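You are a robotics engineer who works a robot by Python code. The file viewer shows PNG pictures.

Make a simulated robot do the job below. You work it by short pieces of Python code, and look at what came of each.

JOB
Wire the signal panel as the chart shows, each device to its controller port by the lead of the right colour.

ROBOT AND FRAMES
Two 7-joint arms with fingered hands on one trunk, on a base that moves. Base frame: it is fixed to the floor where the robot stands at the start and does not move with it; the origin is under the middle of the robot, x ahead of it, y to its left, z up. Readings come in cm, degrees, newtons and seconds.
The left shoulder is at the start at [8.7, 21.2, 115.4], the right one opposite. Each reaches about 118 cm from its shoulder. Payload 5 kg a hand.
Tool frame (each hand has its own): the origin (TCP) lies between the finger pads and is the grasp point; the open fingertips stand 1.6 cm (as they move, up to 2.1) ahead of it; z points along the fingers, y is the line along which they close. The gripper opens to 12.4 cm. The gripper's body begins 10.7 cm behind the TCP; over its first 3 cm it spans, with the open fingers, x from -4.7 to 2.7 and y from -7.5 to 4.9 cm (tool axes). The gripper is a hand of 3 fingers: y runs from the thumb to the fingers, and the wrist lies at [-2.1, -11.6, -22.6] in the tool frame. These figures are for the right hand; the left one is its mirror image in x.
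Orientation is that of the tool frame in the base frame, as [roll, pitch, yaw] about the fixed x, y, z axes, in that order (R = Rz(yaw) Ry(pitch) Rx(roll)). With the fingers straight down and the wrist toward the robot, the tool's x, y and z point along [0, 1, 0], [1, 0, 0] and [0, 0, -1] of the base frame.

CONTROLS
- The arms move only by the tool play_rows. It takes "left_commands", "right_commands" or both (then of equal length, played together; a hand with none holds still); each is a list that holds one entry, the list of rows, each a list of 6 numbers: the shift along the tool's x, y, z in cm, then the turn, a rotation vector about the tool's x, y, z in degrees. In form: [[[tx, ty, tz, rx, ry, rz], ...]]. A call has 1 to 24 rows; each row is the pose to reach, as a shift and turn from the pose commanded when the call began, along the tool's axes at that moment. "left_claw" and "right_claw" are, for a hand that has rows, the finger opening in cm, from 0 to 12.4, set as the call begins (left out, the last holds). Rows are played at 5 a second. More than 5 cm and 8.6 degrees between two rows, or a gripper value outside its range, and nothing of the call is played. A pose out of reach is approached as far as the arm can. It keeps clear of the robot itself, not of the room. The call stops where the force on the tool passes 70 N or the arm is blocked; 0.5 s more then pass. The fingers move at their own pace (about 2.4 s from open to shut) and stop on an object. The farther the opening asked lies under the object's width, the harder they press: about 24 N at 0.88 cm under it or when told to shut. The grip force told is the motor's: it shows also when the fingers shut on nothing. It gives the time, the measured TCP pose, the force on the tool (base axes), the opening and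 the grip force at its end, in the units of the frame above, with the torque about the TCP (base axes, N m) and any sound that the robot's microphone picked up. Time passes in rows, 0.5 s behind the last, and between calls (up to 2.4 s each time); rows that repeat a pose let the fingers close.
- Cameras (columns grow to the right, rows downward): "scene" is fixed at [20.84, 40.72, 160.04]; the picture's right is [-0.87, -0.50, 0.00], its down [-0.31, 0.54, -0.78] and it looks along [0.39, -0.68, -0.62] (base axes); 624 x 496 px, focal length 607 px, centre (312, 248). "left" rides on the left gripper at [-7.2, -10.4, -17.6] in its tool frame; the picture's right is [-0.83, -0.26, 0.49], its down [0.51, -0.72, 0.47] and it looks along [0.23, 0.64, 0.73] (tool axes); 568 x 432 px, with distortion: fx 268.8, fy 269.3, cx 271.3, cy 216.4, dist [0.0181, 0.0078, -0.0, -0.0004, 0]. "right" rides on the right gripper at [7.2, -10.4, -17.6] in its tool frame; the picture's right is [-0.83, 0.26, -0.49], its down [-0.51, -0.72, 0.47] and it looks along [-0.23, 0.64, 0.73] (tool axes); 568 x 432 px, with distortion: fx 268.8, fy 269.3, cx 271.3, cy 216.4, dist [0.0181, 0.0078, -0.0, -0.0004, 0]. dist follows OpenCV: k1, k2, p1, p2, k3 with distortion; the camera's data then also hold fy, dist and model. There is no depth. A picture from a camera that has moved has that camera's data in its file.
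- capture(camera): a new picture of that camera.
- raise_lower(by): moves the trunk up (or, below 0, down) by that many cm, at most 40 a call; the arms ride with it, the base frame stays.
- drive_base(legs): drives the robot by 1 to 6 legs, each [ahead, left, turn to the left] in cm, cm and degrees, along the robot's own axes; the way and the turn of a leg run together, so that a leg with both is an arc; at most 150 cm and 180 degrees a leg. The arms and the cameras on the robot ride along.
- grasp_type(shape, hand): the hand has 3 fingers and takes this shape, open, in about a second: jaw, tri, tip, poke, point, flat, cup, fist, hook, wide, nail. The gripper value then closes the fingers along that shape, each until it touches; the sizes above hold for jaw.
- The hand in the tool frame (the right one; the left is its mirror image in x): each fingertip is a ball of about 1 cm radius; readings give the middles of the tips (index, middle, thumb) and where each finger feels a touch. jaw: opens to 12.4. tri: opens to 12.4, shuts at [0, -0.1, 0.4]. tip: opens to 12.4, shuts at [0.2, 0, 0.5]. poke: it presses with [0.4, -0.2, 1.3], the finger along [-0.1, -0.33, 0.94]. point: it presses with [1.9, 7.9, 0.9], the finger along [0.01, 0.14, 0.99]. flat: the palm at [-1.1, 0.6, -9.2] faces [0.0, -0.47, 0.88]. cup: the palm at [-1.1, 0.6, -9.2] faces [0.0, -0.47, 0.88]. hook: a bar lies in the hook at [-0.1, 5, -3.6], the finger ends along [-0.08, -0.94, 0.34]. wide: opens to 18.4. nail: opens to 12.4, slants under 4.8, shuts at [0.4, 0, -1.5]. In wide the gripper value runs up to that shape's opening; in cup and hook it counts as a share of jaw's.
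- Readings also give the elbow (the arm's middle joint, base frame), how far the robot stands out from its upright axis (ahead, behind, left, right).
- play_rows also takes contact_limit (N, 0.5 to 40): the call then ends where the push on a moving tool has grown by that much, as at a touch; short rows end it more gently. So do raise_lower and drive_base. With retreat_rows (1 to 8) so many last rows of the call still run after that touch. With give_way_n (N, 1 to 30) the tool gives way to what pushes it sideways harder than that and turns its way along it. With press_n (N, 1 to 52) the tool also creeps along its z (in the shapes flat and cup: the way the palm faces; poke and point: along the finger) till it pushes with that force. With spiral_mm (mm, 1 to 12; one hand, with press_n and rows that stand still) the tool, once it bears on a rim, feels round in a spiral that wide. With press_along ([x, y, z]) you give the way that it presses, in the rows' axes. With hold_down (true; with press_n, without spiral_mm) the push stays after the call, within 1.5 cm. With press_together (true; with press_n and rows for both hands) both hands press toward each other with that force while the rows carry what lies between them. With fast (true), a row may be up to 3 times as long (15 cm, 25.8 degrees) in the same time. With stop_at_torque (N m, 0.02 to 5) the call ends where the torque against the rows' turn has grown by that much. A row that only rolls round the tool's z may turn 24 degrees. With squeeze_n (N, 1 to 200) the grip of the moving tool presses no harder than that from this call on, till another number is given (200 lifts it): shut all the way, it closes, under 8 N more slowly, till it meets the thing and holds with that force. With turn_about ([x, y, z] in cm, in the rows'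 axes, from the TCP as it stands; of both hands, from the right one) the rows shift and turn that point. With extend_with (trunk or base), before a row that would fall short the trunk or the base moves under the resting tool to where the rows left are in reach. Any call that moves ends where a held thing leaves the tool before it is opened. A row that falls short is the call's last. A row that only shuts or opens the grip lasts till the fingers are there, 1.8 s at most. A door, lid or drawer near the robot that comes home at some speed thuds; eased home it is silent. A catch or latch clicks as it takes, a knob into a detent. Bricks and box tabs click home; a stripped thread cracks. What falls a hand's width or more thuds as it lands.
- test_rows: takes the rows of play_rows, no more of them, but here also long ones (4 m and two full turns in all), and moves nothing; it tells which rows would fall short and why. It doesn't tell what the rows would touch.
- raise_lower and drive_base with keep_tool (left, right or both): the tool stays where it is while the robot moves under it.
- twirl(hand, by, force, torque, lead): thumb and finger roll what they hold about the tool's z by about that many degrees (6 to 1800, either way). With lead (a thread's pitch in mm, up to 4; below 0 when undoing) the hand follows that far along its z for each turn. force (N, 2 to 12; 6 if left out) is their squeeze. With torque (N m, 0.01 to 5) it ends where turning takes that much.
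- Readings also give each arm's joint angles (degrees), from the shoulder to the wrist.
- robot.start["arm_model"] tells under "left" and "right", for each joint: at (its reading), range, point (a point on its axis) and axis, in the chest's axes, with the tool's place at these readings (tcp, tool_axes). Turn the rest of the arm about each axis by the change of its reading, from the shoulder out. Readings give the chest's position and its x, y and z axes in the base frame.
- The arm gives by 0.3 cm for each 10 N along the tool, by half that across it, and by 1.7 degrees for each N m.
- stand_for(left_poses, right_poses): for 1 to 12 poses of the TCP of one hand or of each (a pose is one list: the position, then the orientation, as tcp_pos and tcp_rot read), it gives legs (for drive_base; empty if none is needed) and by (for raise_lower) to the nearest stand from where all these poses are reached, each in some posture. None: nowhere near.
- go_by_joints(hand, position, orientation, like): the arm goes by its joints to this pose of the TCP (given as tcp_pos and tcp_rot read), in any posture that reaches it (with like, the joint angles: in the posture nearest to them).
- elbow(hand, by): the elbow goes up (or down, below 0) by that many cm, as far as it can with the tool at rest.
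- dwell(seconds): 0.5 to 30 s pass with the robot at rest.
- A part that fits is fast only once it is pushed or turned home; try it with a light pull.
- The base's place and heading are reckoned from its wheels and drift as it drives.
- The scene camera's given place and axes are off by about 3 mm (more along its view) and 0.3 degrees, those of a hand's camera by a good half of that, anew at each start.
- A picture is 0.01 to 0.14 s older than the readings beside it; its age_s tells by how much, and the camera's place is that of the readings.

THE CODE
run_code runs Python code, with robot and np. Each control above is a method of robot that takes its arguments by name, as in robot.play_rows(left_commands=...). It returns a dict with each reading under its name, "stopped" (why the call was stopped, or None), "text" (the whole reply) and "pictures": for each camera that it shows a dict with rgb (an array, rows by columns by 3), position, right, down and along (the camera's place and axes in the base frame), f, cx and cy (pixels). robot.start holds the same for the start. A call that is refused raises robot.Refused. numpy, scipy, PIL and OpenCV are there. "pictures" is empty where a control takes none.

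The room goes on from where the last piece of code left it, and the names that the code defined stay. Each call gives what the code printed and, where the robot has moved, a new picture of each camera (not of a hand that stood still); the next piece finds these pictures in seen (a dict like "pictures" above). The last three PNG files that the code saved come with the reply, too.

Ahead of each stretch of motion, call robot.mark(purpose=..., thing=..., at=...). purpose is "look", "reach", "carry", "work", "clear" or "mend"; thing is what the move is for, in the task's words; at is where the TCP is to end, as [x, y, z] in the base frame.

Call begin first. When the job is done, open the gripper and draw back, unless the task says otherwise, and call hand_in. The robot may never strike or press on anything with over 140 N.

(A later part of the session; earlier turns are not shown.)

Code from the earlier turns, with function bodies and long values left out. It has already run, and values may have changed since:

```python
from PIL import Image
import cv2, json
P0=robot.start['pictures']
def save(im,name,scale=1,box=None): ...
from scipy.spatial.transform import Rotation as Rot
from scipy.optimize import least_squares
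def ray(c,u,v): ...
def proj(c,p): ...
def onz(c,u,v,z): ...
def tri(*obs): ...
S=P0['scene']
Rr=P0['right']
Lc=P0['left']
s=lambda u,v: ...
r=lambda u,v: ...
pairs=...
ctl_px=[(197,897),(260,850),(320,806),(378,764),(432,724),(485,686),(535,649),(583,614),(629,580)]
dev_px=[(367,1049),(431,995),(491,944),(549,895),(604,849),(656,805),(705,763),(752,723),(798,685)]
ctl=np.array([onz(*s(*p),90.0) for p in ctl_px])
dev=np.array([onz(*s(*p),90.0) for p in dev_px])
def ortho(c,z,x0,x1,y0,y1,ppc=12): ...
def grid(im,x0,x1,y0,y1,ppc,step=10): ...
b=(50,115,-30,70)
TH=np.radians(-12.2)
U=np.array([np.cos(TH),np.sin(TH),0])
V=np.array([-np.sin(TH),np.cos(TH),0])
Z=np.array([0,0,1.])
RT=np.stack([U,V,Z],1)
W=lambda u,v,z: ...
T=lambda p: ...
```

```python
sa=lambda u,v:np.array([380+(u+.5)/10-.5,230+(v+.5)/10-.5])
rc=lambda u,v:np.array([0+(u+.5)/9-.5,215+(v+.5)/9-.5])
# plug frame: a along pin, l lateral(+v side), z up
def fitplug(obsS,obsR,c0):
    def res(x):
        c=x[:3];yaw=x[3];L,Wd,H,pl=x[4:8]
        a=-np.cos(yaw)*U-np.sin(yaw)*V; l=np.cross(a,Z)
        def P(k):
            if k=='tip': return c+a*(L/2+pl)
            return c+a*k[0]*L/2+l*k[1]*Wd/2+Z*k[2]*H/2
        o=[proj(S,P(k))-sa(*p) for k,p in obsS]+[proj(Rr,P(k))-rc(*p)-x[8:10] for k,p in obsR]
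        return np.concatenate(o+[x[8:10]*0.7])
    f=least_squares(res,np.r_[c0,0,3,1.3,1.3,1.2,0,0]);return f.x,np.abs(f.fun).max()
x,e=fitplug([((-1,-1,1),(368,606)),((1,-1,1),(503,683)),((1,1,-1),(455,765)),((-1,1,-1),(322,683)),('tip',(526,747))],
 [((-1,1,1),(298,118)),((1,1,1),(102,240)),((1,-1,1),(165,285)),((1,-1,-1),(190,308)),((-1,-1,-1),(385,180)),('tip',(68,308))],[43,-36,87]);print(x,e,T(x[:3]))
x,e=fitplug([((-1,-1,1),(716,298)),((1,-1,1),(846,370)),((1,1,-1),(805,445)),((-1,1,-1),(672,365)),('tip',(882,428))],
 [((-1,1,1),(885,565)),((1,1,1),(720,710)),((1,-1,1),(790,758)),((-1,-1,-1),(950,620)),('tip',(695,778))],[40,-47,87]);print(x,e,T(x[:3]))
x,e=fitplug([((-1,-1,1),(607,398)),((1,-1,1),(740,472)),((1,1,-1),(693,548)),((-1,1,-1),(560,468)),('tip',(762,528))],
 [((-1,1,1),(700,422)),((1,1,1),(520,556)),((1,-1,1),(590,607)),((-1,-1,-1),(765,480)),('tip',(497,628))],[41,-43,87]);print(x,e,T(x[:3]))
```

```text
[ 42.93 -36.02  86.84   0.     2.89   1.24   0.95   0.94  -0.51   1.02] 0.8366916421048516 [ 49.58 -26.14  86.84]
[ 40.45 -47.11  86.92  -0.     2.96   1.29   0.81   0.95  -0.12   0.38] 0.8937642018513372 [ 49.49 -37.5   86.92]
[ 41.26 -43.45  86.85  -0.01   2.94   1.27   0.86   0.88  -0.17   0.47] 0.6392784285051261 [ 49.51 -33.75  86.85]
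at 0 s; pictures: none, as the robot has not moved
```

```python
AM=robot.start['arm_model']
st=dict(robot.start)
def chest(s_=None):
    s_=s_ or st
    return np.array(s_['chest position'],float),np.array(s_['chest axes'],float).T
def fk(h,q,ch=None):
    m=AM[h]; cp,cR=ch or chest()
    R=np.eye(3);t=np.zeros(3);pts=[];axs=[]
    for i in range(7):
        p=np.array(m['point'][i]);a=np.array(m['axis'][i]);a=a/np.linalg.norm(a)
        pts.append(R@p+t);axs.append(R@a)
        Ri=Rot.from_rotvec(a*np.radians(q[i]-m['at'][i])).as_matrix()
        t=t+R@(p-Ri@p);R=R@Ri
    tcp=R@np.array(m['tcp'])+t; TR=R@np.array(m['tool_axes']).T
    return cR@tcp+cp,cR@TR,np.array(pts)@cR.T+cp,np.array(axs)@cR.T
for h in('left','right'):
    p,R,pts,ax=fk(h,st[h+'_joint angles']);print(h,p,Rot.from_matrix(R).as_euler('xyz',degrees=True));print(T(pts));print((pts[5]-p)@R,(pts[6]-p)@R,ax[6]@R)
def ik(h,p,R,q0,ch=None,w=0.02,elb=None,qref=None):
    lo,hi=np.array(AM[h]['range']).T
    qref=q0 if qref is None else qref
    def res(q):
        pp,RR,pts,_=fk(h,q,ch)
        o=[pp-p,np.degrees(Rot.from_matrix(RR@R.T).as_rotvec())*.5,w*(q-qref)*.1]
        if elb is not None:o.append(0.01*(pts[3]-elb))
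        return np.concatenate(o)
    f=least_squares(res,np.clip(q0,lo+1e-3,hi-1e-3),bounds=(lo,hi),max_nfev=60)
    return f.x,np.linalg.norm(f.fun[:6])
def ik_all(h,p,R,ch=None,n=14,seed=0):
    rg=np.random.default_rng(seed);lo,hi=np.array(AM[h]['range']).T;out=[]
    for i in range(n):
        q,e=ik(h,p,R,rg.uniform(lo,hi)*.8+.1*(lo+hi),ch)
        if e<0.2: out.append((np.min(np.minimum(q-lo,hi-q)),q))
    return sorted(out,key=lambda a:-a[0])
def frame(z,y):
    z=z/np.linalg.norm(z);y=y-z*(y@z);y/=np.linalg.norm(y);return np.stack([np.cross(y,z),y,z],1)
def Rpick(pin,a,ysign):
    a=np.radians(a);return frame(np.sin(a)*pin-np.cos(a)*Z,ysign*np.cross(Z,pin))
def Rins(d,a,ysign):
    a=np.radians(a);return frame(-np.cos(a)*d-np.sin(a)*Z,ysign*np.cross(Z,d))
def show(name,h,p,R,ch=None,k=3):
    o=ik_all(h,p,R,ch);print(name,h,len(o))
    for m,q in o[:k]:
        pts=fk(h,q,ch)[2];print('   m%.0f'%m,q.round(0),'elb',T(pts[3]).round(0),'wr',T(pts[5]).round(0))
show('far or','right',W(92,-49,87.3),Rpick(U,45,1))
show('far ye','right',W(92,-26,87.3),Rpick(U,45,1))
show('near or R','right',W(50,-47,87.3),Rpick(-U,45,-1))
show('near pu R','right',W(50,-19,87.3),Rpick(-U,45,-1))
show('near or L','left',W(50,-47,87.3),Rpick(-U,45,1))
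show('near pu L','left',W(50,-19,87.3),Rpick(-U,45,1))
show('ins c1 R','right',W(65.5,18,92),Rins(-V,45,1))
show('ins c9 R','right',W(65.5,-12,92),Rins(-V,45,1))
show('ins d1 R','right',W(53,18,92),Rins(-U,45,-1))
show('ins d9 R','right',W(53,-12,92),Rins(-U,45,-1))
show('ins d1 L','left',W(53,18,92),Rins(-U,45,1))
show('ins d9 L','left',W(53,-12,92),Rins(-U,45,1))
```

```text
left [ 82.97  -3.63 118.05] [179.98  -0.04  89.99]
[[  5.61  14.35 115.32]
 [  3.84  22.54 115.32]
 [ 17.09  27.3  112.56]
 [ 49.31  36.39 108.79]
 [ 58.17  29.97 118.42]
 [ 70.08  13.6  140.6 ]
 [ 73.32  14.31 136.21]]
[  2.13 -11.58 -22.55] [  2.13  -8.27 -18.16] [-0.  -0.6 -0.8]
right [ 39.63 -61.53 116.29] [179.98  -0.03  89.95]
[[ 11.02 -10.66 115.32]
 [ 12.78 -18.84 115.32]
 [ 13.74 -32.31 110.42]
 [ 18.09 -64.55 101.74]
 [ 26.25 -64.18 113.82]
 [ 40.86 -56.3  138.84]
 [ 44.1  -55.6  134.45]]
[ -2.13 -11.58 -22.55] [ -2.13  -8.27 -18.17] [0.  0.6 0.8]
far or right 13
   m68 [ 94.  79. -68.  74. -45.  46.  57.] elb [ 34. -62. 111.] wr [ 78. -61. 105.]
   m67 [ 81.  78. -51.  74. -51.  48.  60.] elb [ 33. -62. 108.] wr [ 78. -61. 105.]
   m45 [  57.   58.    1.   74.   95.  -70. -110.] elb [ 35. -56.  94.] wr [ 78. -61. 105.]
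far ye right 11
   m50 [104.  72. -79.  94. -74.  30.  94.] elb [ 39. -59. 110.] wr [ 78. -38. 105.]
   m50 [ 89.  70. -60.  94. -80.  36.  96.] elb [ 38. -58. 106.] wr [ 78. -38. 105.]
   m50 [ 61.  48.  -7.  94.  75. -64. -86.] elb [ 38. -49.  88.] wr [ 78. -38. 105.]
near or R right 10
   m18 [ -5. 129. -23.  92.  -5.  85.  79.] elb [ 41. -52. 136.] wr [ 67. -59. 102.]
   m16 [ 21.  96. -12.  92. -38.  99. 113.] elb [ 27. -64. 119.] wr [ 67. -59. 102.]
   m15 [  26.   94.  -15.   92.  140. -100.  -66.] elb [ 27. -65. 118.] wr [ 67. -59. 102.]
near pu R right 10
   m32 [-30. 109.  39. 112. -30.  71. 130.] elb [ 39. -59. 121.] wr [ 67. -31. 102.]
   m32 [-26. 111.  34. 112. -28.  69. 128.] elb [ 40. -58. 123.] wr [ 67. -31. 102.]
   m30 [ 131.   75. -117.  112.  -37.   75.  137.] elb [ 37. -60. 116.] wr [ 67. -31. 102.]
near or L left 0
near pu L left 6
   m21 [ 84.  -2. -60.  87. 100. -92.  -5.] elb [43. 26. 87.] wr [ 67.  -7. 102.]
   m11 [  75.   -9.  -48.   87.   88. -104.   -4.] elb [39. 20. 82.] wr [ 67.  -7. 102.]
   m8 [  74.  -10.  -45.   87.   85. -107.   -4.] elb [38. 19. 82.] wr [ 67.  -7. 102.]
ins c1 R right 12
   m15 [ 98.  46. -76. 129.  31. -62. 116.] elb [ 52. -43. 102.] wr [ 54.   1. 106.]
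   m15 [ 95.  46. -72. 129.  31. -63. 113.] elb [ 51. -43. 100.] wr [ 54.   1. 106.]
   m15 [ 72.  35. -45. 129.  29. -74.  93.] elb [ 45. -38.  86.] wr [ 54.   1. 106.]
ins c9 R right 14
   m11 [103.  88. -83. 133.  55. -29.  90.] elb [ 28. -64. 114.] wr [ 54. -29. 106.]
   m11 [  9. 114.  -2. 133.   3. -14. 154.] elb [ 33. -59. 131.] wr [ 54. -29. 106.]
   m11 [  98.   88.  -79.  133. -125.   29.  -90.] elb [ 28. -64. 114.] wr [ 54. -29. 106.]
ins d1 R right 13
   m2 [ 131.   32. -107.  142.   26.  -71.   35.] elb [ 59. -32. 120.] wr [ 39.   6. 109.]
   m2 [ 132.   31. -109.  142. -154.   71. -144.] elb [ 59. -31. 121.] wr [ 39.   6. 109.]
   m2 [ 97.  32. -76. 142.  24. -84.   7.] elb [ 55. -33.  98.] wr [ 39.   6. 109.]
ins d9 R right 0
ins d1 L left 12
   m1 [ -8. 143.  21. 143. -31. -22.  78.] elb [ 25.  56. 143.] wr [ 39.  30. 109.]
   m1 [  78.   59.  -51.  143. -120.   53.  140.] elb [16. 66. 98.] wr [ 39.  30. 109.]
   m1 [ 53.  34. -18. 143.  60. -81. -58.] elb [15. 51. 79.] wr [ 39.  30. 109.]
ins d9 L left 8
   m9 [ 131.   15. -105.  135.   28.  -57.   27.] elb [ 48.  41. 121.] wr [ 39.  -0. 109.]
   m9 [108.  18. -87. 135.  31. -69.   4.] elb [ 46.  43. 104.] wr [ 39.  -0. 109.]
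   m9 [ 56.  -4. -49. 135.  18. -95. -51.] elb [26. 21. 73.] wr [ 39.  -0. 109.]
at 0 s; pictures: none, as the robot has not moved
```

```python
import time
def chest_at(u,v,hd,z=136,pitch=5):
    R=Rot.from_euler('z',TH+np.radians(hd)).as_matrix()@Rot.from_euler('y',pitch,degrees=True).as_matrix()
    return W(u,v,z),R
# analytic family: sweep the elbow angle
def family(h,p,R,ch,q0s):
    out=[]
    lo,hi=np.array(AM[h]['range']).T
    for q0 in q0s:
        q,e=ik(h,p,R,np.array(q0,float),ch)
        if e<.2:
            pts=fk(h,q,ch)[2]; out.append((np.min(np.minimum(q-lo,hi-q)),q,T(pts[3])))
    return out
tests=[('far or','right',W(92,-49,87.3),Rpick(U,45,1)),('far ye','right',W(92,-26,87.3),Rpick(U,45,1)),
('c1','right',W(65.5,18,92),Rins(-V,45,1)),('c9','right',W(65.5,-12,92),Rins(-V,45,1)),
('near or','left',W(50,-47,87.3),Rpick(-U,30,1)),('near pu','left',W(50,-19,87.3),Rpick(-U,30,1)),
('d1','left',W(53,18,92),Rins(-U,30,1)),('d9','left',W(53,-12,92),Rins(-U,30,1))]
t=time.time()
for cfg in [(-5,0,0),(-5,-10,-15),(-10,-5,-25)]:
    print('=====',cfg)
    ch=chest_at(*cfg)
    for n,h,p,R in tests: show(n,h,p,R,ch,2)
print(time.time()-t)
print(robot.test_rows(right_commands=[[[10,10,0,0,0,0]]])['text'])
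```

```text
===== (-5, 0, 0)
far or right 0
far ye right 11
   m42 [ 72.  32. -85.  44. -42.  34.  49.] elb [ 36. -43. 120.] wr [ 78. -38. 105.]
   m42 [ 72.  32. -84.  44. -44.  34.  50.] elb [ 36. -43. 119.] wr [ 78. -38. 105.]
c1 right 11
   m48 [ 59.  25. -78.  95.  26. -39.  98.] elb [ 33. -39. 110.] wr [ 54.   1. 106.]
   m47 [ 52.  24. -69.  95.  28. -42.  89.] elb [ 31. -37. 106.] wr [ 54.   1. 106.]
c9 right 13
   m44 [ 67.  55. -89. 100.  54. -16.  77.] elb [ 24. -58. 122.] wr [ 54. -29. 106.]
   m44 [  41.   49.  -53.  100. -118.   32. -127.] elb [ 18. -56. 110.] wr [ 54. -29. 106.]
near or left 0
near pu left 4
   m29 [  87.    9. -118.   73.  -33.   47.  130.] elb [ 44.  26. 128.] wr [ 63.  -7. 106.]
   m27 [ 47.   5. -50.  73.  79. -88. -31.] elb [ 31.  23. 102.] wr [ 63.  -7. 106.]
d1 left 9
   m19 [ 44.  68. -77. 125. -11. -19.   2.] elb [ 11.  64. 120.] wr [ 35.  30. 105.]
   m19 [  64.   68. -100.  125.  -29.  -22.   24.] elb [ 15.  64. 125.] wr [ 35.  30. 105.]
d9 left 7
   m25 [ 63.  31. -99. 119. -12. -51.  10.] elb [ 33.  43. 113.] wr [ 35.  -0. 105.]
   m25 [  70.   30. -106.  119.  -13.  -53.   18.] elb [ 36.  42. 117.] wr [ 35.  -0. 105.]
===== (-5, -10, -15)
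far or right 0
far ye right 12
   m19 [ 73.  -0. -81.  21. -50.  40.  47.] elb [ 36. -39. 119.] wr [ 78. -38. 105.]
   m16 [  65.   -7.  -20.   21.   67.  -51. -131.] elb [ 35. -36. 115.] wr [ 78. -38. 105.]
c1 right 9
   m22 [ 63.  -1. -86.  78.  29. -37.  95.] elb [ 32. -38. 111.] wr [ 54.   1. 106.]
   m17 [ 43.  -6. -60.  78.  25. -47.  65.] elb [ 23. -31. 100.] wr [ 54.   1. 106.]
c9 right 10
   m52 [ 71.  29. -93.  92.  50. -22.  80.] elb [ 25. -61. 118.] wr [ 54. -29. 106.]
   m47 [ 48.  24. -60.  92.  53. -40.  53.] elb [ 18. -55. 104.] wr [ 54. -29. 106.]
near or left 6
   m30 [  86.    8. -117.   65.  -31.   42.  137.] elb [ 49.   1. 127.] wr [ 63. -35. 106.]
   m23 [ 48.   0. -42.  65.  71. -82. -27.] elb [ 35.  -1. 103.] wr [ 63. -35. 106.]
near pu left 5
   m32 [ 39.  31. -43.  90.  89. -83. -29.] elb [ 33.  25. 103.] wr [ 63.  -7. 106.]
   m31 [  87.   39. -116.   90.  -40.   44.  132.] elb [ 47.  27. 129.] wr [ 63.  -7. 106.]
d1 left 10
   m18 [  65.   93. -109.  126.  107.   22. -111.] elb [ 15.  56. 134.] wr [ 35.  30. 105.]
   m18 [ -21.   22.   27.  126.   72.  -52. -113.] elb [-9. 33. 95.] wr [ 35.  30. 105.]
d9 left 7
   m14 [ 55.  59. -93. 130. -21. -49.  17.] elb [ 33.  42. 118.] wr [ 35.  -0. 105.]
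   m14 [ 60.  58. -99. 130. -22. -50.  21.] elb [ 35.  42. 119.] wr [ 35.  -0. 105.]
===== (-10, -5, -25)
far or right 0
far ye right 0
c1 right 9
   m14 [  65.   -9.  -88.   66. -134.   30. -104.] elb [ 24. -32. 113.] wr [ 54.   1. 106.]
   m13 [ 71. -10. -97.  66.  47. -25.  86.] elb [ 26. -32. 116.] wr [ 54.   1. 106.]
c9 right 10
   m35 [  76.   16.  -97.   76.  -92.   19. -137.] elb [ 19. -53. 120.] wr [ 54. -29. 106.]
   m33 [ 50.  10. -55.  76.  64. -45.  31.] elb [ 12. -45. 104.] wr [ 54. -29. 106.]
near or left 7
   m34 [  83.   13. -111.   56.  -34.   47.  138.] elb [ 46.   1. 125.] wr [ 63. -35. 106.]
   m26 [ 51.   3. -34.  56.  70. -81. -30.] elb [ 34.  -2. 105.] wr [ 63. -35. 106.]
near pu left 8
   m37 [  82.   46. -107.   86.  -44.   47.  135.] elb [ 46.  28. 127.] wr [ 63.  -7. 106.]
   m34 [ 39.  35. -38.  86.  90. -81. -29.] elb [ 34.  26. 104.] wr [ 63.  -7. 106.]
d1 left 10
   m18 [  58.   96. -104.  126.  115.   28. -114.] elb [ 19.  58. 136.] wr [ 35.  30. 105.]
   m18 [  61.   96. -107.  126.  -65.  -28.   65.] elb [ 19.  58. 136.] wr [ 35.  30. 105.]
d9 left 7
   m17 [ 60.  61. -96. 127. -20. -53.  24.] elb [ 37.  41. 121.] wr [ 35.  -0. 105.]
   m17 [ 35.  60. -67. 127. -16. -49.   8.] elb [ 31.  43. 113.] wr [ 35.  -0. 105.]
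32.37382984161377
every row is in reach
right fingertips at the last pose, as now bent (base frame): [[56.9, -50.6, 116.0], [57.0, -53.1, 115.9], [42.6, -51.5, 116.2]]
at 0 s; pictures: scene
```

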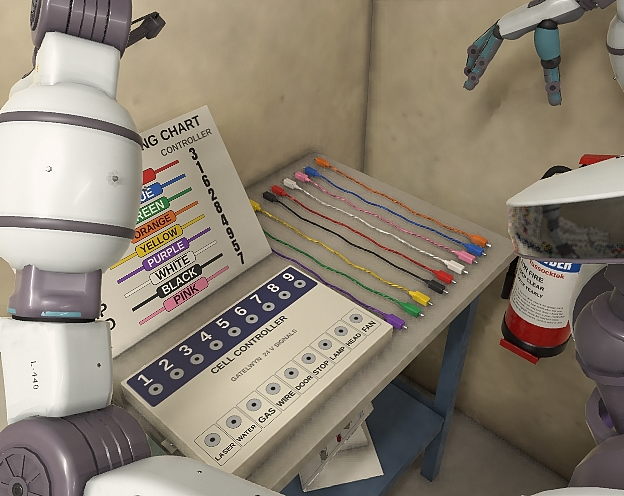

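```python
def onplane(c,u,v,n,d0):
    o,d=ray(c,u,v);return o+d*(d0-o@n)/(d@n)
print('corner',T(onplane(S,370,5,U,99)),T(onplane(S,366,165,U,99)),T(onplane(Rr,565,205,U,99)),T(onplane(Rr,510,240,U,99)))
for px in[(540,335),(525,352),(550,260),(598,158)]: print('ext',px,T(onplane(S,*px,V,-67)))
print('chart top',T(onplane(S,206,104,V,-17.9)), 'left cam',T(onplane(Lc,226,222,V,24)),T(onz(Lc,318,365,86.3)))
def spheres(h,q,ch=None,shift=None):
    p,R,pts,ax=fk(h,q,ch);sg=1 if h=='right' else -1
    o=[]
    for t in np.linspace(0,1,6):o.append((pts[1]+t*(pts[3]-pts[1]),7.5,'up'))
    for t in np.linspace(0,1,6):o.append((pts[3]+t*(pts[5]-pts[3]),7.5-2*t,'fore'))
    for c,r_ in[((-2.1,-7,-16.5),4.5),((-1,-3,-12),4),((-1,1.5,-9),3),((0,-4,-6),2),((0,3.5,-4),2),((0,0,0),1.2),((7.2,-10.4,-17.6),2.5)]:
        o.append((p+R@(np.array(c)*[sg,1,1]),r_,'hand' if c[0]<7 else 'cam'))
    return o
def boxd(p,lo,hi):
    d=np.maximum(np.array(lo)-p,p-np.array(hi));return np.linalg.norm(np.maximum(d,0))+min(d.max(),0)
def envd(p):
    t=T(p);c,s_=np.cos(np.radians(30)),np.sin(np.radians(30))
    q=t-[78.5,0,86.3];qq=np.array([q[0]*s_+q[2]*c,q[1],q[0]*c-q[2]*s_])
    return dict(back=99-t[0],side=t[1]+74.5,table=boxd(t,(44,-52.5,82),(99,80,86.3)),panel=boxd(t,(46.5,-15,86),(70.4,21,90)),
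      chart=boxd(qq,(0,-18,0),(30,24,1)),ext=boxd(t,(30,-74,55),(52,-59,106)),jig=boxd(t,(55,22,86),(82,55,94)))
def clear(h,qs,ch=None):
    best={}
    for i,q in enumerate(qs):
        for p,r_,n in spheres(h,q,ch):
            for k,d in envd(p).items():
                if k not in best or d-r_<best[k][0]:best[k]=(round(d-r_,1),n,i)
    return best
qR0=np.array(st['right_joint angles']);qL0=np.array(st['left_joint angles'])
print(clear('right',[qR0]),clear('left',[qL0]))
Rz=lambda d:Rot.from_euler('z',d,degrees=True).as_matrix()
pR=W(74,-14,112);RR=Rz(20)@Rpick(U,45,1)
for m,q in ik_all('right',pR,RR,n=20):
    print(round(m),q.round(0),T(fk('right',q)[2][3]).round(0))
```

```text
corner [ 99.   -72.67 116.12] [ 99.   -75.13  72.18] [ 99.   -90.83 124.36] [ 99.   -94.23 113.85]
ext (540, 335) [ 38.49 -67.    53.01]
ext (525, 352) [ 40.57 -67.    45.4 ]
ext (550, 260) [ 41.56 -67.    74.66]
ext (598, 158) [ 38.85 -67.   101.39]
chart top [ 93.22 -17.9  112.45] left cam [ 94.94  24.   111.01] [78.91 23.11 86.3 ]
{'back': (np.float64(41.8), 'hand', 0), 'side': (np.float64(2.4), 'up', 0), 'table': (np.float64(25.0), 'fore', 0), 'panel': (np.float64(34.3), 'up', 0), 'chart': (np.float64(47.8), 'hand', 0), 'ext': (np.float64(0.9), 'fore', 0), 'jig': (np.float64(55.0), 'up', 0)} {'back': (np.float64(11.7), 'hand', 0), 'side': (np.float64(76.7), 'cam', 0), 'table': (np.float64(15.0), 'fore', 0), 'panel': (np.float64(16.8), 'fore', 0), 'chart': (np.float64(10.8), 'hand', 0), 'ext': (np.float64(70.9), 'cam', 0), 'jig': (np.float64(8.3), 'up', 0)}
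28 [135.  78. -86. 116. -64.  50. 102.] [ 35. -61. 118.]
28 [117.  77. -65. 116. -68.  54. 104.] [ 36. -61. 115.]
28 [  7. 109.  34. 116. -45.  37.  88.] [ 32. -60. 130.]
28 [ 80.  61. -15. 116. -82.  75. 110.] [ 41. -55. 101.]
28 [-11. 104.  55. 116. -55.  43.  96.] [ 33. -61. 124.]
28 [ -3. 105.  47. 116. -52.  41.  94.] [ 33. -61. 126.]
28 [ 78.  57. -11. 116.  95. -80. -69.] [ 42. -53.  99.]
28 [ 77.  53.  -7. 116.  93. -84. -69.] [ 43. -51.  97.]
27 [ -8. 104.  52. 117. 126. -42. -85.] [ 33. -61. 125.]
25 [145.  78. -97. 116. -62.  48. 100.] [ 35. -61. 120.]
15 [ 22. 132.   3. 116.   8.  28.  42.] [ 30. -52. 146.]
11 [  77.   34.    6.  116.   82. -104.  -70.] [ 48. -39.  90.]
10 [ 22. 137.  -1. 116.  21.  30.  31.] [ 29. -49. 149.]
5 [  22.  137.   -0.  116. -159.  -30. -149.] [ 29. -49. 149.]
0 [  21.  147.   -7.  116. -139.  -35. -166.] [ 29. -42. 154.]
at 0 s; pictures: none, as the robot has not moved
```

```python
def lin(q0,q1,n=21): return [q0+(np.array(q1)-q0)*t for t in np.linspace(0,1,n)]
def armdist(qL,qR,ch=None):
    A=spheres('left',qL,ch);B=spheres('right',qR,ch)
    return min((round(float(np.linalg.norm(a[0]-b[0])-a[1]-b[1]),1),a[2],b[2]) for a in A for b in B)
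def fmt(b): return {k:(float(v[0]),v[1],v[2]) for k,v in b.items() if v[0]<12}
for tgt,yaw in[((76,-22,114),15),((78,-30,112),10),((72,-28,120),15)]:
  pR=W(*tgt);RR=Rz(yaw)@Rpick(U,45,1)
  for like in([117,77,-65,116,-68,54,104],[80,61,-15,116,-82,75,110],[7,109,34,116,-45,37,88]):
    q,e=ik('right',pR,RR,np.array(like,float));qs=lin(qR0,q)
    P=np.array([T(fk('right',x)[0]) for x in qs])
    print(tgt,q.round(0),round(e,2),fmt(clear('right',qs)),min(armdist(qL0,x) for x in qs));print('   ',P[::4].round(0).tolist())
```

```text
(76, -22, 114) [118.  82. -64. 112. -64.  57. 100.] 0.0 {'side': (2.4, 'up', 0), 'ext': (-7.4, 'up', 8)} (14.4, 'cam', 'hand')
    [[52.0, -52.0, 116.0], [72.0, -50.0, 126.0], [81.0, -43.0, 141.0], [79.0, -27.0, 147.0], [76.0, -15.0, 135.0], [76.0, -22.0, 114.0]]
(76, -22, 114) [ 77.  66. -10. 112. -79.  76. 107.] 0.0 {'side': (2.4, 'up', 0), 'table': (11.4, 'fore', 18), 'ext': (-8.9, 'up', 13)} (18.9, 'cam', 'hand')
    [[52.0, -52.0, 116.0], [70.0, -55.0, 127.0], [76.0, -52.0, 142.0], [74.0, -36.0, 148.0], [73.0, -20.0, 134.0], [76.0, -22.0, 114.0]]
(76, -22, 114) [ 13. 102.  32. 112. -50.  45.  90.] 0.0 {'side': (1.5, 'up', 6), 'ext': (0.5, 'fore', 2)} (18.3, 'cam', 'hand')
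    [[52.0, -52.0, 116.0], [69.0, -53.0, 126.0], [78.0, -49.0, 139.0], [81.0, -35.0, 144.0], [79.0, -21.0, 134.0], [76.0, -22.0, 114.0]]
(78, -30, 112) [116.  87. -65. 107. -62.  56.  94.] 0.0 {'side': (2.4, 'up', 0), 'ext': (-6.5, 'fore', 8)} (20.5, 'cam', 'hand')
    [[52.0, -52.0, 116.0], [72.0, -50.0, 125.0], [82.0, -45.0, 140.0], [82.0, -31.0, 146.0], [80.0, -21.0, 134.0], [78.0, -30.0, 112.0]]
(78, -30, 112) [ 65.  69.   1. 107. -79.  76. 102.] 0.0 {'side': (2.4, 'up', 0), 'ext': (-9.1, 'fore', 17)} (25.3, 'cam', 'hand')
    [[52.0, -52.0, 116.0], [70.0, -57.0, 127.0], [76.0, -55.0, 142.0], [75.0, -41.0, 147.0], [76.0, -27.0, 133.0], [78.0, -30.0, 112.0]]
(78, -30, 112) [ 13.  95.  34. 107. -56.  51.  90.] 0.0 {'side': (1.6, 'fore', 10), 'ext': (0.2, 'fore', 3)} (25.5, 'cam', 'hand')
    [[52.0, -52.0, 116.0], [69.0, -55.0, 126.0], [78.0, -53.0, 139.0], [81.0, -41.0, 144.0], [81.0, -28.0, 133.0], [78.0, -30.0, 112.0]]
(72, -28, 120) [122.  87. -60. 111. -58.  65.  98.] 0.0 {'side': (2.4, 'up', 0), 'ext': (-6.2, 'fore', 8)} (19.2, 'cam', 'hand')
    [[52.0, -52.0, 116.0], [72.0, -50.0, 128.0], [79.0, -43.0, 145.0], [75.0, -28.0, 152.0], [72.0, -19.0, 140.0], [72.0, -28.0, 120.0]]
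(72, -28, 120) [ 74.  71.   0. 111. -72.  82. 106.] 0.0 {'side': (2.4, 'up', 0), 'ext': (-9.5, 'fore', 16)} (23.6, 'cam', 'hand')
    [[52.0, -52.0, 116.0], [70.0, -55.0, 129.0], [74.0, -52.0, 147.0], [70.0, -37.0, 153.0], [69.0, -24.0, 139.0], [72.0, -28.0, 120.0]]
(72, -28, 120) [ 18.  93.  40. 111. -54.  62.  95.] 0.0 {'side': (1.6, 'fore', 11), 'ext': (0.4, 'fore', 3)} (23.2, 'cam', 'hand')
    [[52.0, -52.0, 116.0], [69.0, -54.0, 128.0], [75.0, -51.0, 144.0], [75.0, -38.0, 151.0], [73.0, -25.0, 140.0], [72.0, -28.0, 120.0]]
at 0 s; pictures: none, as the robot has not moved
```

```python
def track(h,q0,poses,chs=None):
    lo,hi=np.array(AM[h]['range']).T
    q=np.array(q0,float);out=[];err=[]
    for i,(p,R) in enumerate(poses):
        ch=chs[i] if isinstance(chs,list) else chs
        for it in range(12):
            pp,RR,pts,ax=fk(h,q,ch)
            e=np.r_[(p-pp)/30,Rot.from_matrix(R@RR.T).as_rotvec()]
            if np.linalg.norm(e)<2e-4:break
            J=np.vstack([np.cross(ax,pp-pts).T/30,ax.T])
            dq=J.T@np.linalg.solve(J@J.T+1e-3*np.eye(6),e)
            q=np.clip(q+np.degrees(dq),lo,hi)
        out.append(q.copy());err.append(np.linalg.norm(e)*30)
    return out,np.array(err)
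p0,R0,_,_=fk('right',qR0)
for dx,pt in[(-5,20),(-10,10),(0,32),(-15,0)]:
    chs=[(np.array([6.83+dx*t,0,116.4+15*t]),Rot.from_euler('y',32.7+(pt-32.7)*t,degrees=True).as_matrix()) for t in np.linspace(0,1,8)]
    qs,er=track('right',qR0,[(p0+Z*15*t,R0) for t in np.linspace(0,1,8)],chs)
    print(dx,pt,[T(fk('right',q,c)[2][3]).round(1).tolist() for q,c in zip(qs[::2]+qs[-1:],chs[::2]+chs[-1:])],qs[-1].round(0),er.max())
def pose6(p,R): return list(map(float,np.r_[p,Rot.from_matrix(R).as_euler('xyz',degrees=True)]))
print(robot.stand_for(left_poses=[pose6(W(50,-47,87.3),Rpick(-U,30,1)),pose6(W(53,18,92),Rins(-U,30,1)),pose6(W(53,-12,92),Rins(-U,30,1))],right_poses=[pose6(W(92,-49,87.3),Rpick(U,45,1)),pose6(W(65.5,18,92),Rins(-V,45,1)),pose6(W(65.5,-12,92),Rins(-V,45,1))]))
```

```text
-5 20 [[18.1, -64.6, 101.7], [17.6, -64.9, 106.4], [17.0, -65.1, 111.2], [16.4, -65.4, 115.9], [16.1, -65.6, 118.3]] [   5.   71.   67.  117.   85. -107.   10.] 7.061116203343123e-05
-10 10 [[18.1, -64.6, 101.7], [16.9, -65.2, 106.9], [15.6, -65.8, 112.3], [14.1, -66.4, 117.9], [13.3, -66.7, 120.7]] [  -0.   74.   57.  114.   84. -102.   11.] 0.00035465905484436305
0 32 [[18.1, -64.6, 101.7], [18.1, -64.6, 106.0], [18.2, -64.6, 110.3], [18.2, -64.6, 114.5], [18.2, -64.6, 116.7]] [  11.   68.   77.  120.   89. -110.   10.] 7.061116203343123e-05
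-15 0 [[18.1, -64.6, 101.7], [16.2, -65.5, 107.5], [14.0, -66.4, 113.6], [11.6, -67.4, 120.4], [10.2, -67.9, 124.0]] [ -5.  78.  46. 110.  83. -96.  11.] 0.002231500260269555
{'stopped': None, 'text': 'legs: [[0.0, -15.0, 0.0]]\nby: 10.0', 'legs': [[0.0, -15.0, 0.0]], 'by': 10.0, 'pictures': {}}
at 0 s; pictures: scene
```

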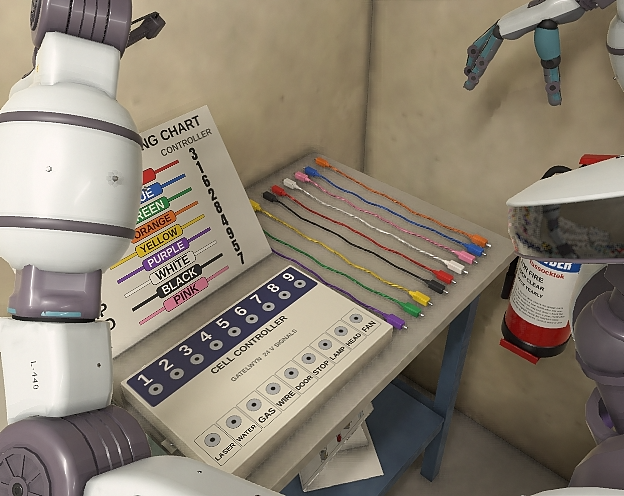

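```python
from scipy.spatial.transform import Slerp
def seg(p0,R0,p1,R1,n):
    sl=Slerp([0,1],Rot.from_matrix([R0,R1]));return [(p0+(p1-p0)*t,sl(t).as_matrix()) for t in np.linspace(0,1,n+1)[1:]]
for d,yaw in[((10,25,0),0),((15,30,0),30),((20,30,5),45),((10,30,0),45),((20,25,0),0),((15,30,8),0)]:
    poses=seg(p0,R0,p0+W(*d),Rz(yaw)@R0,8)
    qs,er=track('right',qR0,poses)
    print(d,yaw,[T(fk('right',q)[2][3]).round(0).tolist() for q in qs[::2]+qs[-1:]],qs[-1].round(0),er.max().round(2),fmt(clear('right',qs)),armdist(qL0,qs[-1]))
```

```text
(10, 25, 0) 0 [[19.0, -65.0, 103.0], [20.0, -65.0, 107.0], [23.0, -66.0, 111.0], [26.0, -65.0, 117.0], [27.0, -64.0, 121.0]] [  5.  95.  61. 129.  89. -86.  43.] 0.0 {'side': (1.4, 'fore', 4), 'ext': (0.7, 'fore', 0)} (27.3, 'up', 'up')
(15, 30, 0) 30 [[19.0, -65.0, 103.0], [21.0, -65.0, 108.0], [24.0, -65.0, 115.0], [28.0, -64.0, 122.0], [31.0, -62.0, 126.0]] [  2. 102.  55. 118. 105. -69.  10.] 0.0 {'side': (1.4, 'up', 3), 'ext': (0.5, 'fore', 0)} (23.1, 'cam', 'hand')
(20, 30, 5) 45 [[19.0, -65.0, 104.0], [23.0, -66.0, 111.0], [26.0, -65.0, 119.0], [31.0, -62.0, 127.0], [34.0, -59.0, 130.0]] [ -1. 110.  57. 103. 121. -70. -14.] 0.0 {'side': (1.4, 'up', 2), 'ext': (0.6, 'fore', 0)} (20.8, 'cam', 'hand')
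(10, 30, 0) 45 [[19.0, -65.0, 103.0], [21.0, -65.0, 107.0], [24.0, -66.0, 113.0], [27.0, -64.0, 120.0], [29.0, -63.0, 123.0]] [  5.  99.  55. 120. 115. -72.  -5.] 0.0 {'side': (1.5, 'fore', 4), 'ext': (0.5, 'fore', 0)} (24.0, 'cam', 'hand')
(20, 25, 0) 0 [[19.0, -65.0, 104.0], [22.0, -66.0, 109.0], [25.0, -65.0, 115.0], [29.0, -63.0, 123.0], [31.0, -62.0, 126.0]] [  0. 103.  56. 116.  88. -76.  38.] 0.0 {'side': (1.4, 'up', 2), 'ext': (0.6, 'fore', 0)} (24.8, 'cam', 'cam')
(15, 30, 8) 0 [[19.0, -65.0, 104.0], [22.0, -66.0, 111.0], [26.0, -65.0, 119.0], [30.0, -62.0, 127.0], [32.0, -60.0, 130.0]] [  3. 109.  63. 118.  95. -83.  44.] 0.0 {'side': (1.4, 'fore', 2), 'ext': (0.9, 'fore', 0)} (22.2, 'cam', 'hand')
at 0 s; pictures: none, as the robot has not moved
```

```python
def draw(c,lines,scale=2,gain=1,box=None,pts=()):
    im=np.clip(np.asarray(c['rgb']).astype(float)*gain,0,255).astype(np.uint8)
    x0,y0=(0,0) if box is None else (int(box[0]),int(box[1]))
    I=Image.fromarray(im)
    if box is not None:I=I.crop(tuple(int(b) for b in box))
    im=np.array(I.resize((int(I.width*scale),int(I.height*scale)),Image.BICUBIC))
    f=lambda P:((proj(c,P)-[x0,y0]+.5)*scale-.5)
    for a,b,col in lines:
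        P=np.array([a+(b-a)*t for t in np.linspace(0,1,30)]);P=P[(P-c['position'])@c['along']>2]
        if len(P)>1: cv2.polylines(im,[np.round(np.clip(f(P),-3e4,3e4)*16).astype(np.int32)],False,col,1,cv2.LINE_AA,4)
    for p,col in pts:
        cv2.circle(im,tuple(np.round(f(p)*16).astype(int).tolist()),32,col,-1,cv2.LINE_AA,4)
    return im
L_=[(W(99,-74.5,0),W(99,-74.5,150),(255,0,0)),(W(99,-74.5,0),W(0,-74.5,0),(255,0,0)),(W(99,-74.5,0),W(99,0,0),(255,0,0)),(W(40,-66,48),W(40,-66,102),(0,255,0))]
save(draw(Rr,L_,2,1.3),'a.png');save(draw(S,L_,2,1.2),'b.png')
```

```text
at 0 s; pictures: a.png, b.png
```

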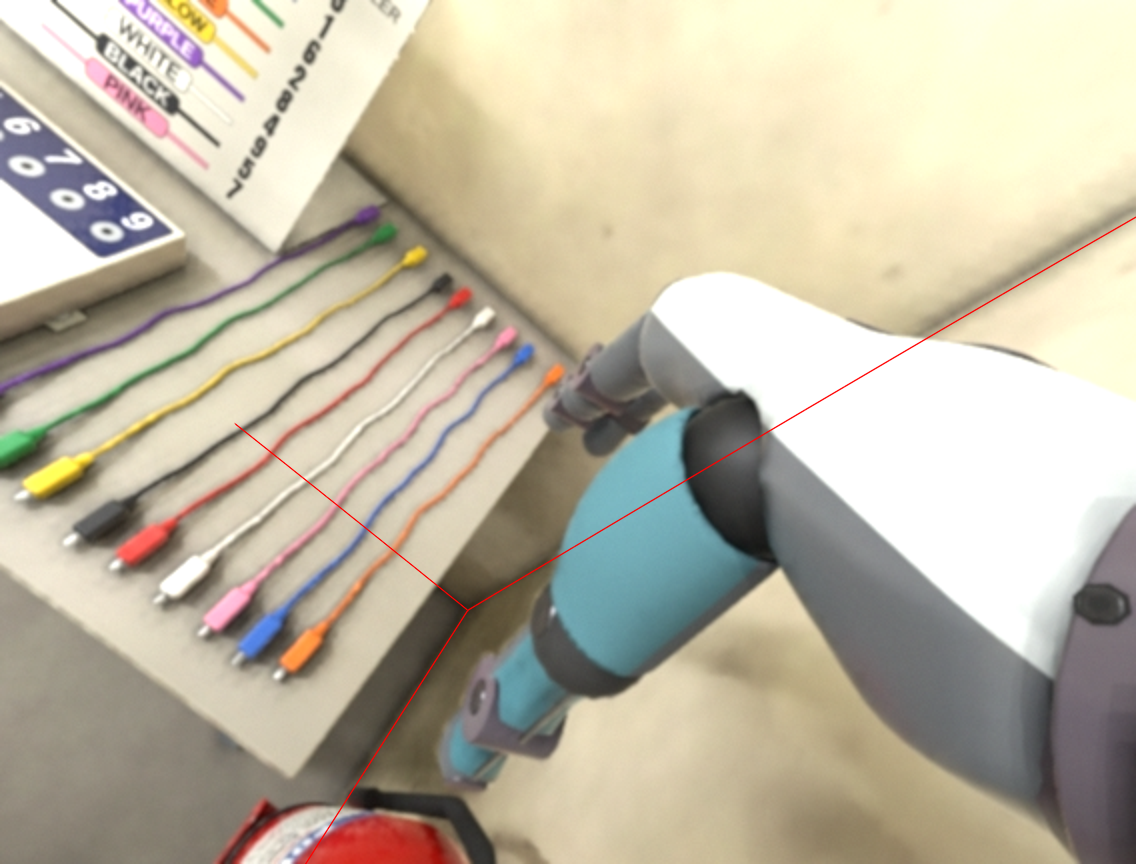

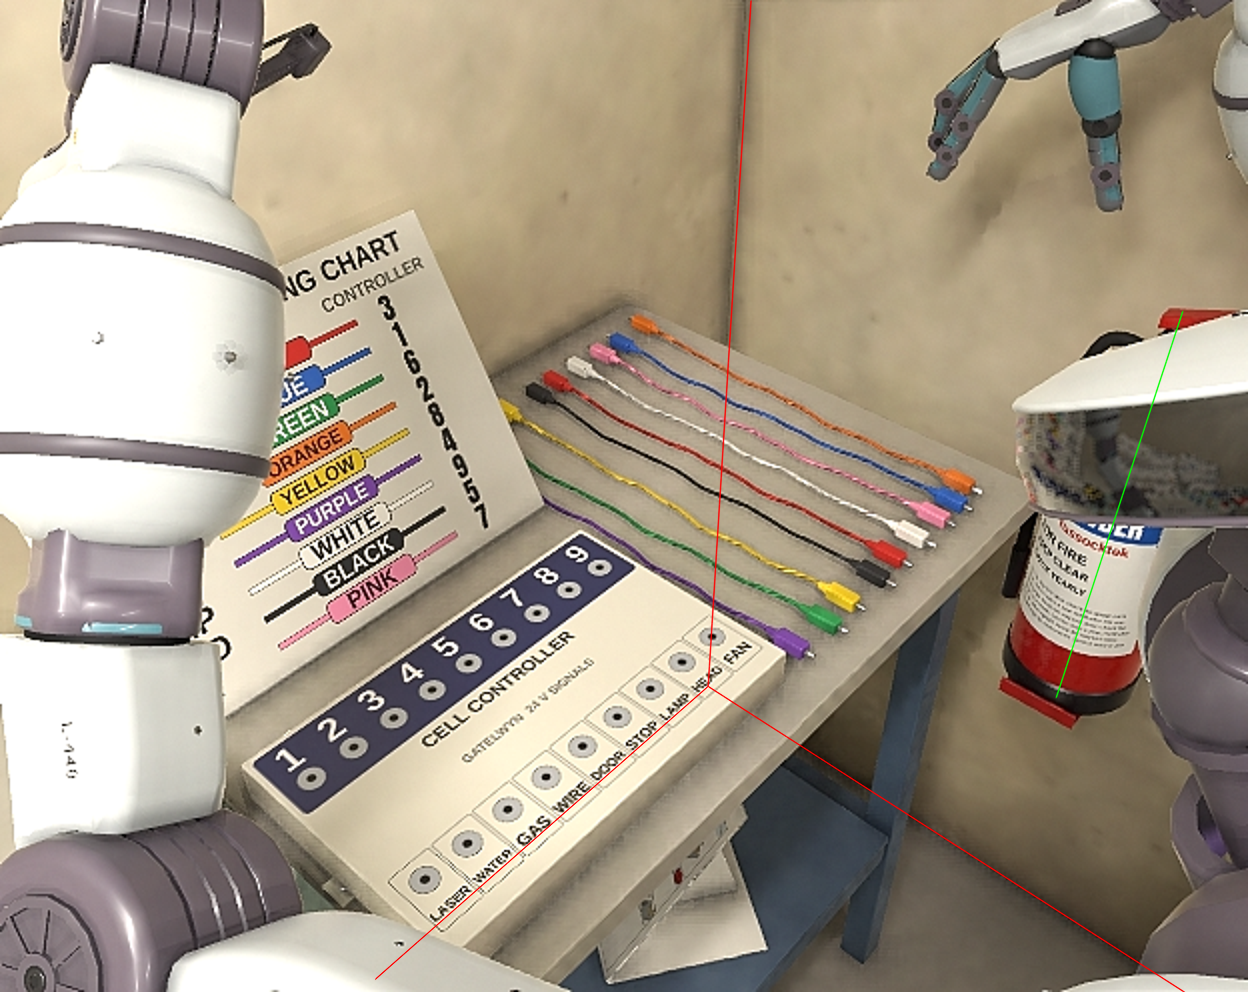

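```python
res_=[]
for tgt in[(66,-14,118),(72,-18,116),(70,-22,122),(62,-20,122)]:
  for like in([50,45,10,125,-90,90,110],[60,52,0,120,-85,85,110],[40,35,20,125,-95,100,110],[70,45,-20,125,-85,85,120]):
    pR=W(*tgt);RR=Rz(20)@Rpick(U,50,1)
    q,e=ik('right',pR,RR,np.array(like,float));qs=lin(qR0,q)
    E=np.array([T(fk('right',x)[2][3]) for x in qs]);P=np.array([T(fk('right',x)[0]) for x in qs])
    print(tgt,q.round(0),round(e,2),fmt(clear('right',qs[1:])),min(armdist(qL0,x) for x in qs[::2]),E[::5].round(0).tolist(),P[10].round(0))
```

```text
(66, -14, 118) [ 77.  48.   5. 127. -87.  93. 119.] 0.0 {'side': (2.9, 'fore', 0), 'table': (0.2, 'fore', 17), 'ext': (-6.3, 'fore', 7)} (18.5, 'cam', 'hand') [[18.0, -65.0, 102.0], [22.0, -62.0, 97.0], [29.0, -58.0, 93.0], [37.0, -54.0, 92.0], [45.0, -48.0, 95.0]] [ 65. -42. 150.]
(66, -14, 118) [ 77.  54.   1. 127. -84.  86. 119.] 0.0 {'side': (2.8, 'up', 0), 'table': (3.7, 'fore', 17), 'ext': (-7.3, 'fore', 10)} (17.9, 'cam', 'hand') [[18.0, -65.0, 102.0], [23.0, -62.0, 98.0], [29.0, -60.0, 95.0], [35.0, -56.0, 95.0], [42.0, -52.0, 98.0]] [ 67. -41. 150.]
(66, -14, 118) [ 79.  39.   9. 127. -91. 103. 120.] 0.0 {'side': (3.0, 'fore', 0), 'table': (-3.6, 'fore', 16), 'ext': (-5.8, 'fore', 6)} (19.1, 'cam', 'hand') [[18.0, -65.0, 102.0], [22.0, -61.0, 95.0], [29.0, -56.0, 90.0], [38.0, -50.0, 89.0], [48.0, -42.0, 92.0]] [ 63. -44. 149.]
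(66, -14, 118) [ 77.  56.   0. 127. -84.  84. 119.] 0.0 {'side': (2.8, 'up', 0), 'table': (4.3, 'up', 17), 'ext': (-7.3, 'fore', 10)} (17.8, 'cam', 'hand') [[18.0, -65.0, 102.0], [23.0, -62.0, 98.0], [29.0, -60.0, 96.0], [35.0, -56.0, 96.0], [42.0, -53.0, 98.0]] [ 67. -41. 150.]
(72, -18, 116) [ 75.  48.   6. 118. -88.  92. 109.] 0.0 {'side': (2.9, 'fore', 0), 'table': (-0.2, 'fore', 18), 'ext': (-6.8, 'fore', 7)} (19.4, 'cam', 'hand') [[18.0, -65.0, 102.0], [22.0, -62.0, 97.0], [28.0, -58.0, 93.0], [36.0, -54.0, 92.0], [44.0, -49.0, 94.0]] [ 69. -47. 148.]
(72, -18, 116) [ 74.  54.   2. 118. -84.  86. 109.] 0.0 {'side': (2.8, 'up', 0), 'table': (3.1, 'fore', 18), 'ext': (-7.3, 'fore', 7)} (18.8, 'cam', 'hand') [[18.0, -65.0, 102.0], [22.0, -62.0, 98.0], [28.0, -60.0, 95.0], [35.0, -56.0, 95.0], [42.0, -52.0, 97.0]] [ 70. -46. 148.]
(72, -18, 116) [ 76.  39.  11. 118. -93. 102. 109.] 0.0 {'side': (3.0, 'fore', 0), 'table': (-3.9, 'fore', 17), 'ext': (-6.0, 'fore', 7)} (20.2, 'cam', 'hand') [[18.0, -65.0, 102.0], [22.0, -61.0, 95.0], [29.0, -56.0, 90.0], [37.0, -50.0, 89.0], [46.0, -43.0, 91.0]] [ 66. -49. 148.]
(72, -18, 116) [ 74.  56.   1. 118. -83.  84. 108.] 0.0 {'side': (2.8, 'fore', 0), 'table': (3.9, 'fore', 18), 'ext': (-7.4, 'fore', 7)} (18.6, 'cam', 'hand') [[18.0, -65.0, 102.0], [22.0, -63.0, 98.0], [28.0, -60.0, 96.0], [34.0, -57.0, 95.0], [41.0, -53.0, 97.0]] [ 71. -46. 148.]
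(70, -22, 122) [ 80.  52.   8. 116. -82.  96. 111.] 0.0 {'side': (2.8, 'up', 0), 'table': (3.1, 'up', 16), 'ext': (-7.3, 'fore', 7)} (21.8, 'cam', 'hand') [[18.0, -65.0, 102.0], [23.0, -62.0, 97.0], [29.0, -59.0, 95.0], [37.0, -55.0, 95.0], [44.0, -51.0, 98.0]] [ 66. -48. 152.]
(70, -22, 122) [ 79.  58.   4. 116. -78.  90. 110.] 0.0 {'side': (2.8, 'fore', 0), 'table': (6.5, 'up', 17), 'ext': (-7.8, 'fore', 7)} (21.2, 'cam', 'hand') [[18.0, -65.0, 102.0], [23.0, -63.0, 98.0], [29.0, -60.0, 97.0], [35.0, -57.0, 98.0], [42.0, -54.0, 101.0]] [ 68. -46. 153.]
(70, -22, 122) [ 82.  44.  12. 116. -86. 105. 112.] 0.0 {'side': (2.9, 'up', 0), 'table': (-0.5, 'up', 16), 'ext': (-6.6, 'fore', 7)} (22.4, 'cam', 'hand') [[18.0, -65.0, 102.0], [23.0, -62.0, 96.0], [30.0, -57.0, 92.0], [39.0, -52.0, 92.0], [47.0, -46.0, 96.0]] [ 64. -50. 152.]
(70, -22, 122) [ 79.  58.   4. 116. -78.  89. 110.] 0.0 {'side': (2.8, 'fore', 0), 'table': (6.8, 'up', 17), 'ext': (-7.8, 'fore', 7)} (21.2, 'cam', 'hand') [[18.0, -65.0, 102.0], [23.0, -63.0, 99.0], [29.0, -60.0, 97.0], [35.0, -57.0, 98.0], [41.0, -54.0, 101.0]] [ 68. -46. 153.]
(62, -20, 122) [ 76.  56.  12. 127. -77.  93. 120.] 0.0 {'side': (2.8, 'fore', 0), 'table': (4.9, 'fore', 18), 'ext': (-7.4, 'up', 11)} (22.8, 'cam', 'hand') [[18.0, -65.0, 102.0], [22.0, -63.0, 98.0], [28.0, -60.0, 96.0], [35.0, -57.0, 96.0], [41.0, -54.0, 99.0]] [ 62. -42. 154.]
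(62, -20, 122) [ 74.  61.  11. 127. -74.  88. 118.] 0.0 {'side': (2.7, 'up', 0), 'table': (8.1, 'fore', 19), 'ext': (-8.1, 'fore', 12)} (22.4, 'cam', 'hand') [[18.0, -65.0, 102.0], [22.0, -63.0, 99.0], [28.0, -61.0, 98.0], [33.0, -59.0, 98.0], [39.0, -56.0, 101.0]] [ 63. -42. 154.]
(62, -20, 122) [ 79.  47.  15. 127. -80. 102. 121.] 0.0 {'side': (2.9, 'fore', 0), 'table': (0.8, 'fore', 17), 'ext': (-6.6, 'fore', 7)} (23.4, 'cam', 'hand') [[18.0, -65.0, 102.0], [22.0, -62.0, 97.0], [29.0, -58.0, 93.0], [37.0, -54.0, 93.0], [45.0, -49.0, 96.0]] [ 60. -44. 154.]
(62, -20, 122) [ 75.  58.  12. 127. -76.  91. 119.] 0.0 {'side': (2.8, 'fore', 0), 'table': (6.0, 'up', 18), 'ext': (-7.8, 'fore', 11)} (22.7, 'cam', 'hand') [[18.0, -65.0, 102.0], [22.0, -63.0, 98.0], [28.0, -60.0, 97.0], [34.0, -58.0, 97.0], [40.0, -55.0, 99.0]] [ 62. -42. 154.]
at 0 s; pictures: none, as the robot has not moved
```

```python
def upd(r):
    global st
    for k,v in r.items():
        if k not in('pictures','text'): st[k]=v
    return r
def brief(r,hs=('left','right')):
    print('stop:',r['stopped'],'t',r.get('time_s'))
    for h in hs:
        if h+'_tcp_pos' in r:
            print(' ',h,'tcp',T(r[h+'_tcp_pos']),'F',T(r[h+'_wrist_force']),'w',r[h+'_gripper_width'],'gf',r[h+'_finger_force'],'q',np.round(r[h+'_joint angles']).astype(int).tolist(),'elb',T(r[h+'_elbow']).round(0))
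robot.mark(purpose='reach',thing='leads',at=[40,-56,136])
r_=upd(robot.drive_base(legs=[[0,5,0]]));print(r_['text'])
if not r_['stopped']:
    r_=upd(robot.raise_lower(by=19));print(r_['text'])
```

```text
time_s: 1.7
left_tcp_pos: [83.23, 1.28, 118.21]
left_tcp_rot: [-180.0, 0.0, 90.0]
left_wrist_force: [0.2, -0.8, 0.4]
left_torque: [0.0, 0.01, -0.03]
left_gripper_width: 12.36
left_finger_force: 0.0
left_shape: jaw
left_fingertips: [[-0.87, 7.07, 0.39], [1.63, 7.15, 0.53], [0.01, -7.27, 0.18]]
left_joint angles: [111.5, 7.4, -38.9, 87.5, 33.0, -115.2, 42.9]
left_elbow: [55.49, 30.19, 108.96]
right_tcp_pos: [39.81, -56.68, 116.41]
right_tcp_rot: [180.0, 0.1, 90.0]
right_wrist_force: [0.4, -0.1, -0.8]
right_torque: [0.01, -0.02, 0.0]
right_gripper_width: 12.38
right_finger_force: 0.0
right_shape: jaw
right_fingertips: [[0.85, 7.08, 0.4], [-1.64, 7.19, 0.44], [-0.05, -7.18, 0.12]]
right_joint angles: [11.3, 68.5, 77.3, 119.9, 88.6, -110.2, 9.5]
right_elbow: [4.09, -61.8, 101.94]
trunk travel left (down, up): [-34.7, 21.6]
robot x, y, heading: [0.06, 4.93, 0.2]
stands out: [92.7, 28.5, 33.7, 75.3]
chest position: [6.84, 4.91, 116.56]
chest axes: [[0.8415, 0.0007, -0.5403], [-0.0006, 1.0, 0.0003], [0.5403, 0.0, 0.8415]]
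time_s: 4.7
left_tcp_pos: [83.29, 1.22, 136.83]
left_tcp_rot: [-179.6, -0.1, 90.3]
left_wrist_force: [0.6, -0.8, 0.2]
left_torque: [0.05, 0.05, -0.01]
left_gripper_width: 12.36
left_finger_force: 0.0
left_shape: jaw
left_fingertips: [[-0.87, 7.07, 0.39], [1.59, 7.21, 0.41], [0.01, -7.27, 0.18]]
left_joint angles: [90.1, 1.5, -32.3, 76.6, 22.7, -110.6, 33.3]
left_elbow: [49.83, 25.65, 127.94]
right_tcp_pos: [39.95, -56.52, 135.22]
right_tcp_rot: [-179.9, 0.2, 90.1]
right_wrist_force: [0.3, -0.3, -0.2]
right_torque: [0.0, -0.03, 0.02]
right_gripper_width: 12.38
right_finger_force: 0.0
right_shape: jaw
right_fingertips: [[0.85, 7.08, 0.4], [-1.64, 7.19, 0.44], [-0.05, -7.18, 0.12]]
right_joint angles: [16.5, 67.2, 52.7, 116.8, 79.6, -113.3, 8.6]
right_elbow: [5.63, -61.46, 119.66]
trunk travel left (down, up): [-53.7, 2.6]
robot x, y, heading: [0.07, 4.94, 0.2]
stands out: [92.9, 26.0, 29.1, 74.9]
chest position: [0.76, 4.86, 135.87]
chest axes: [[0.9749, 0.0008, -0.2226], [-0.0007, 1.0, 0.0003], [0.2226, -0.0001, 0.9749]]
at 5 s; pictures: scene, right, left
```

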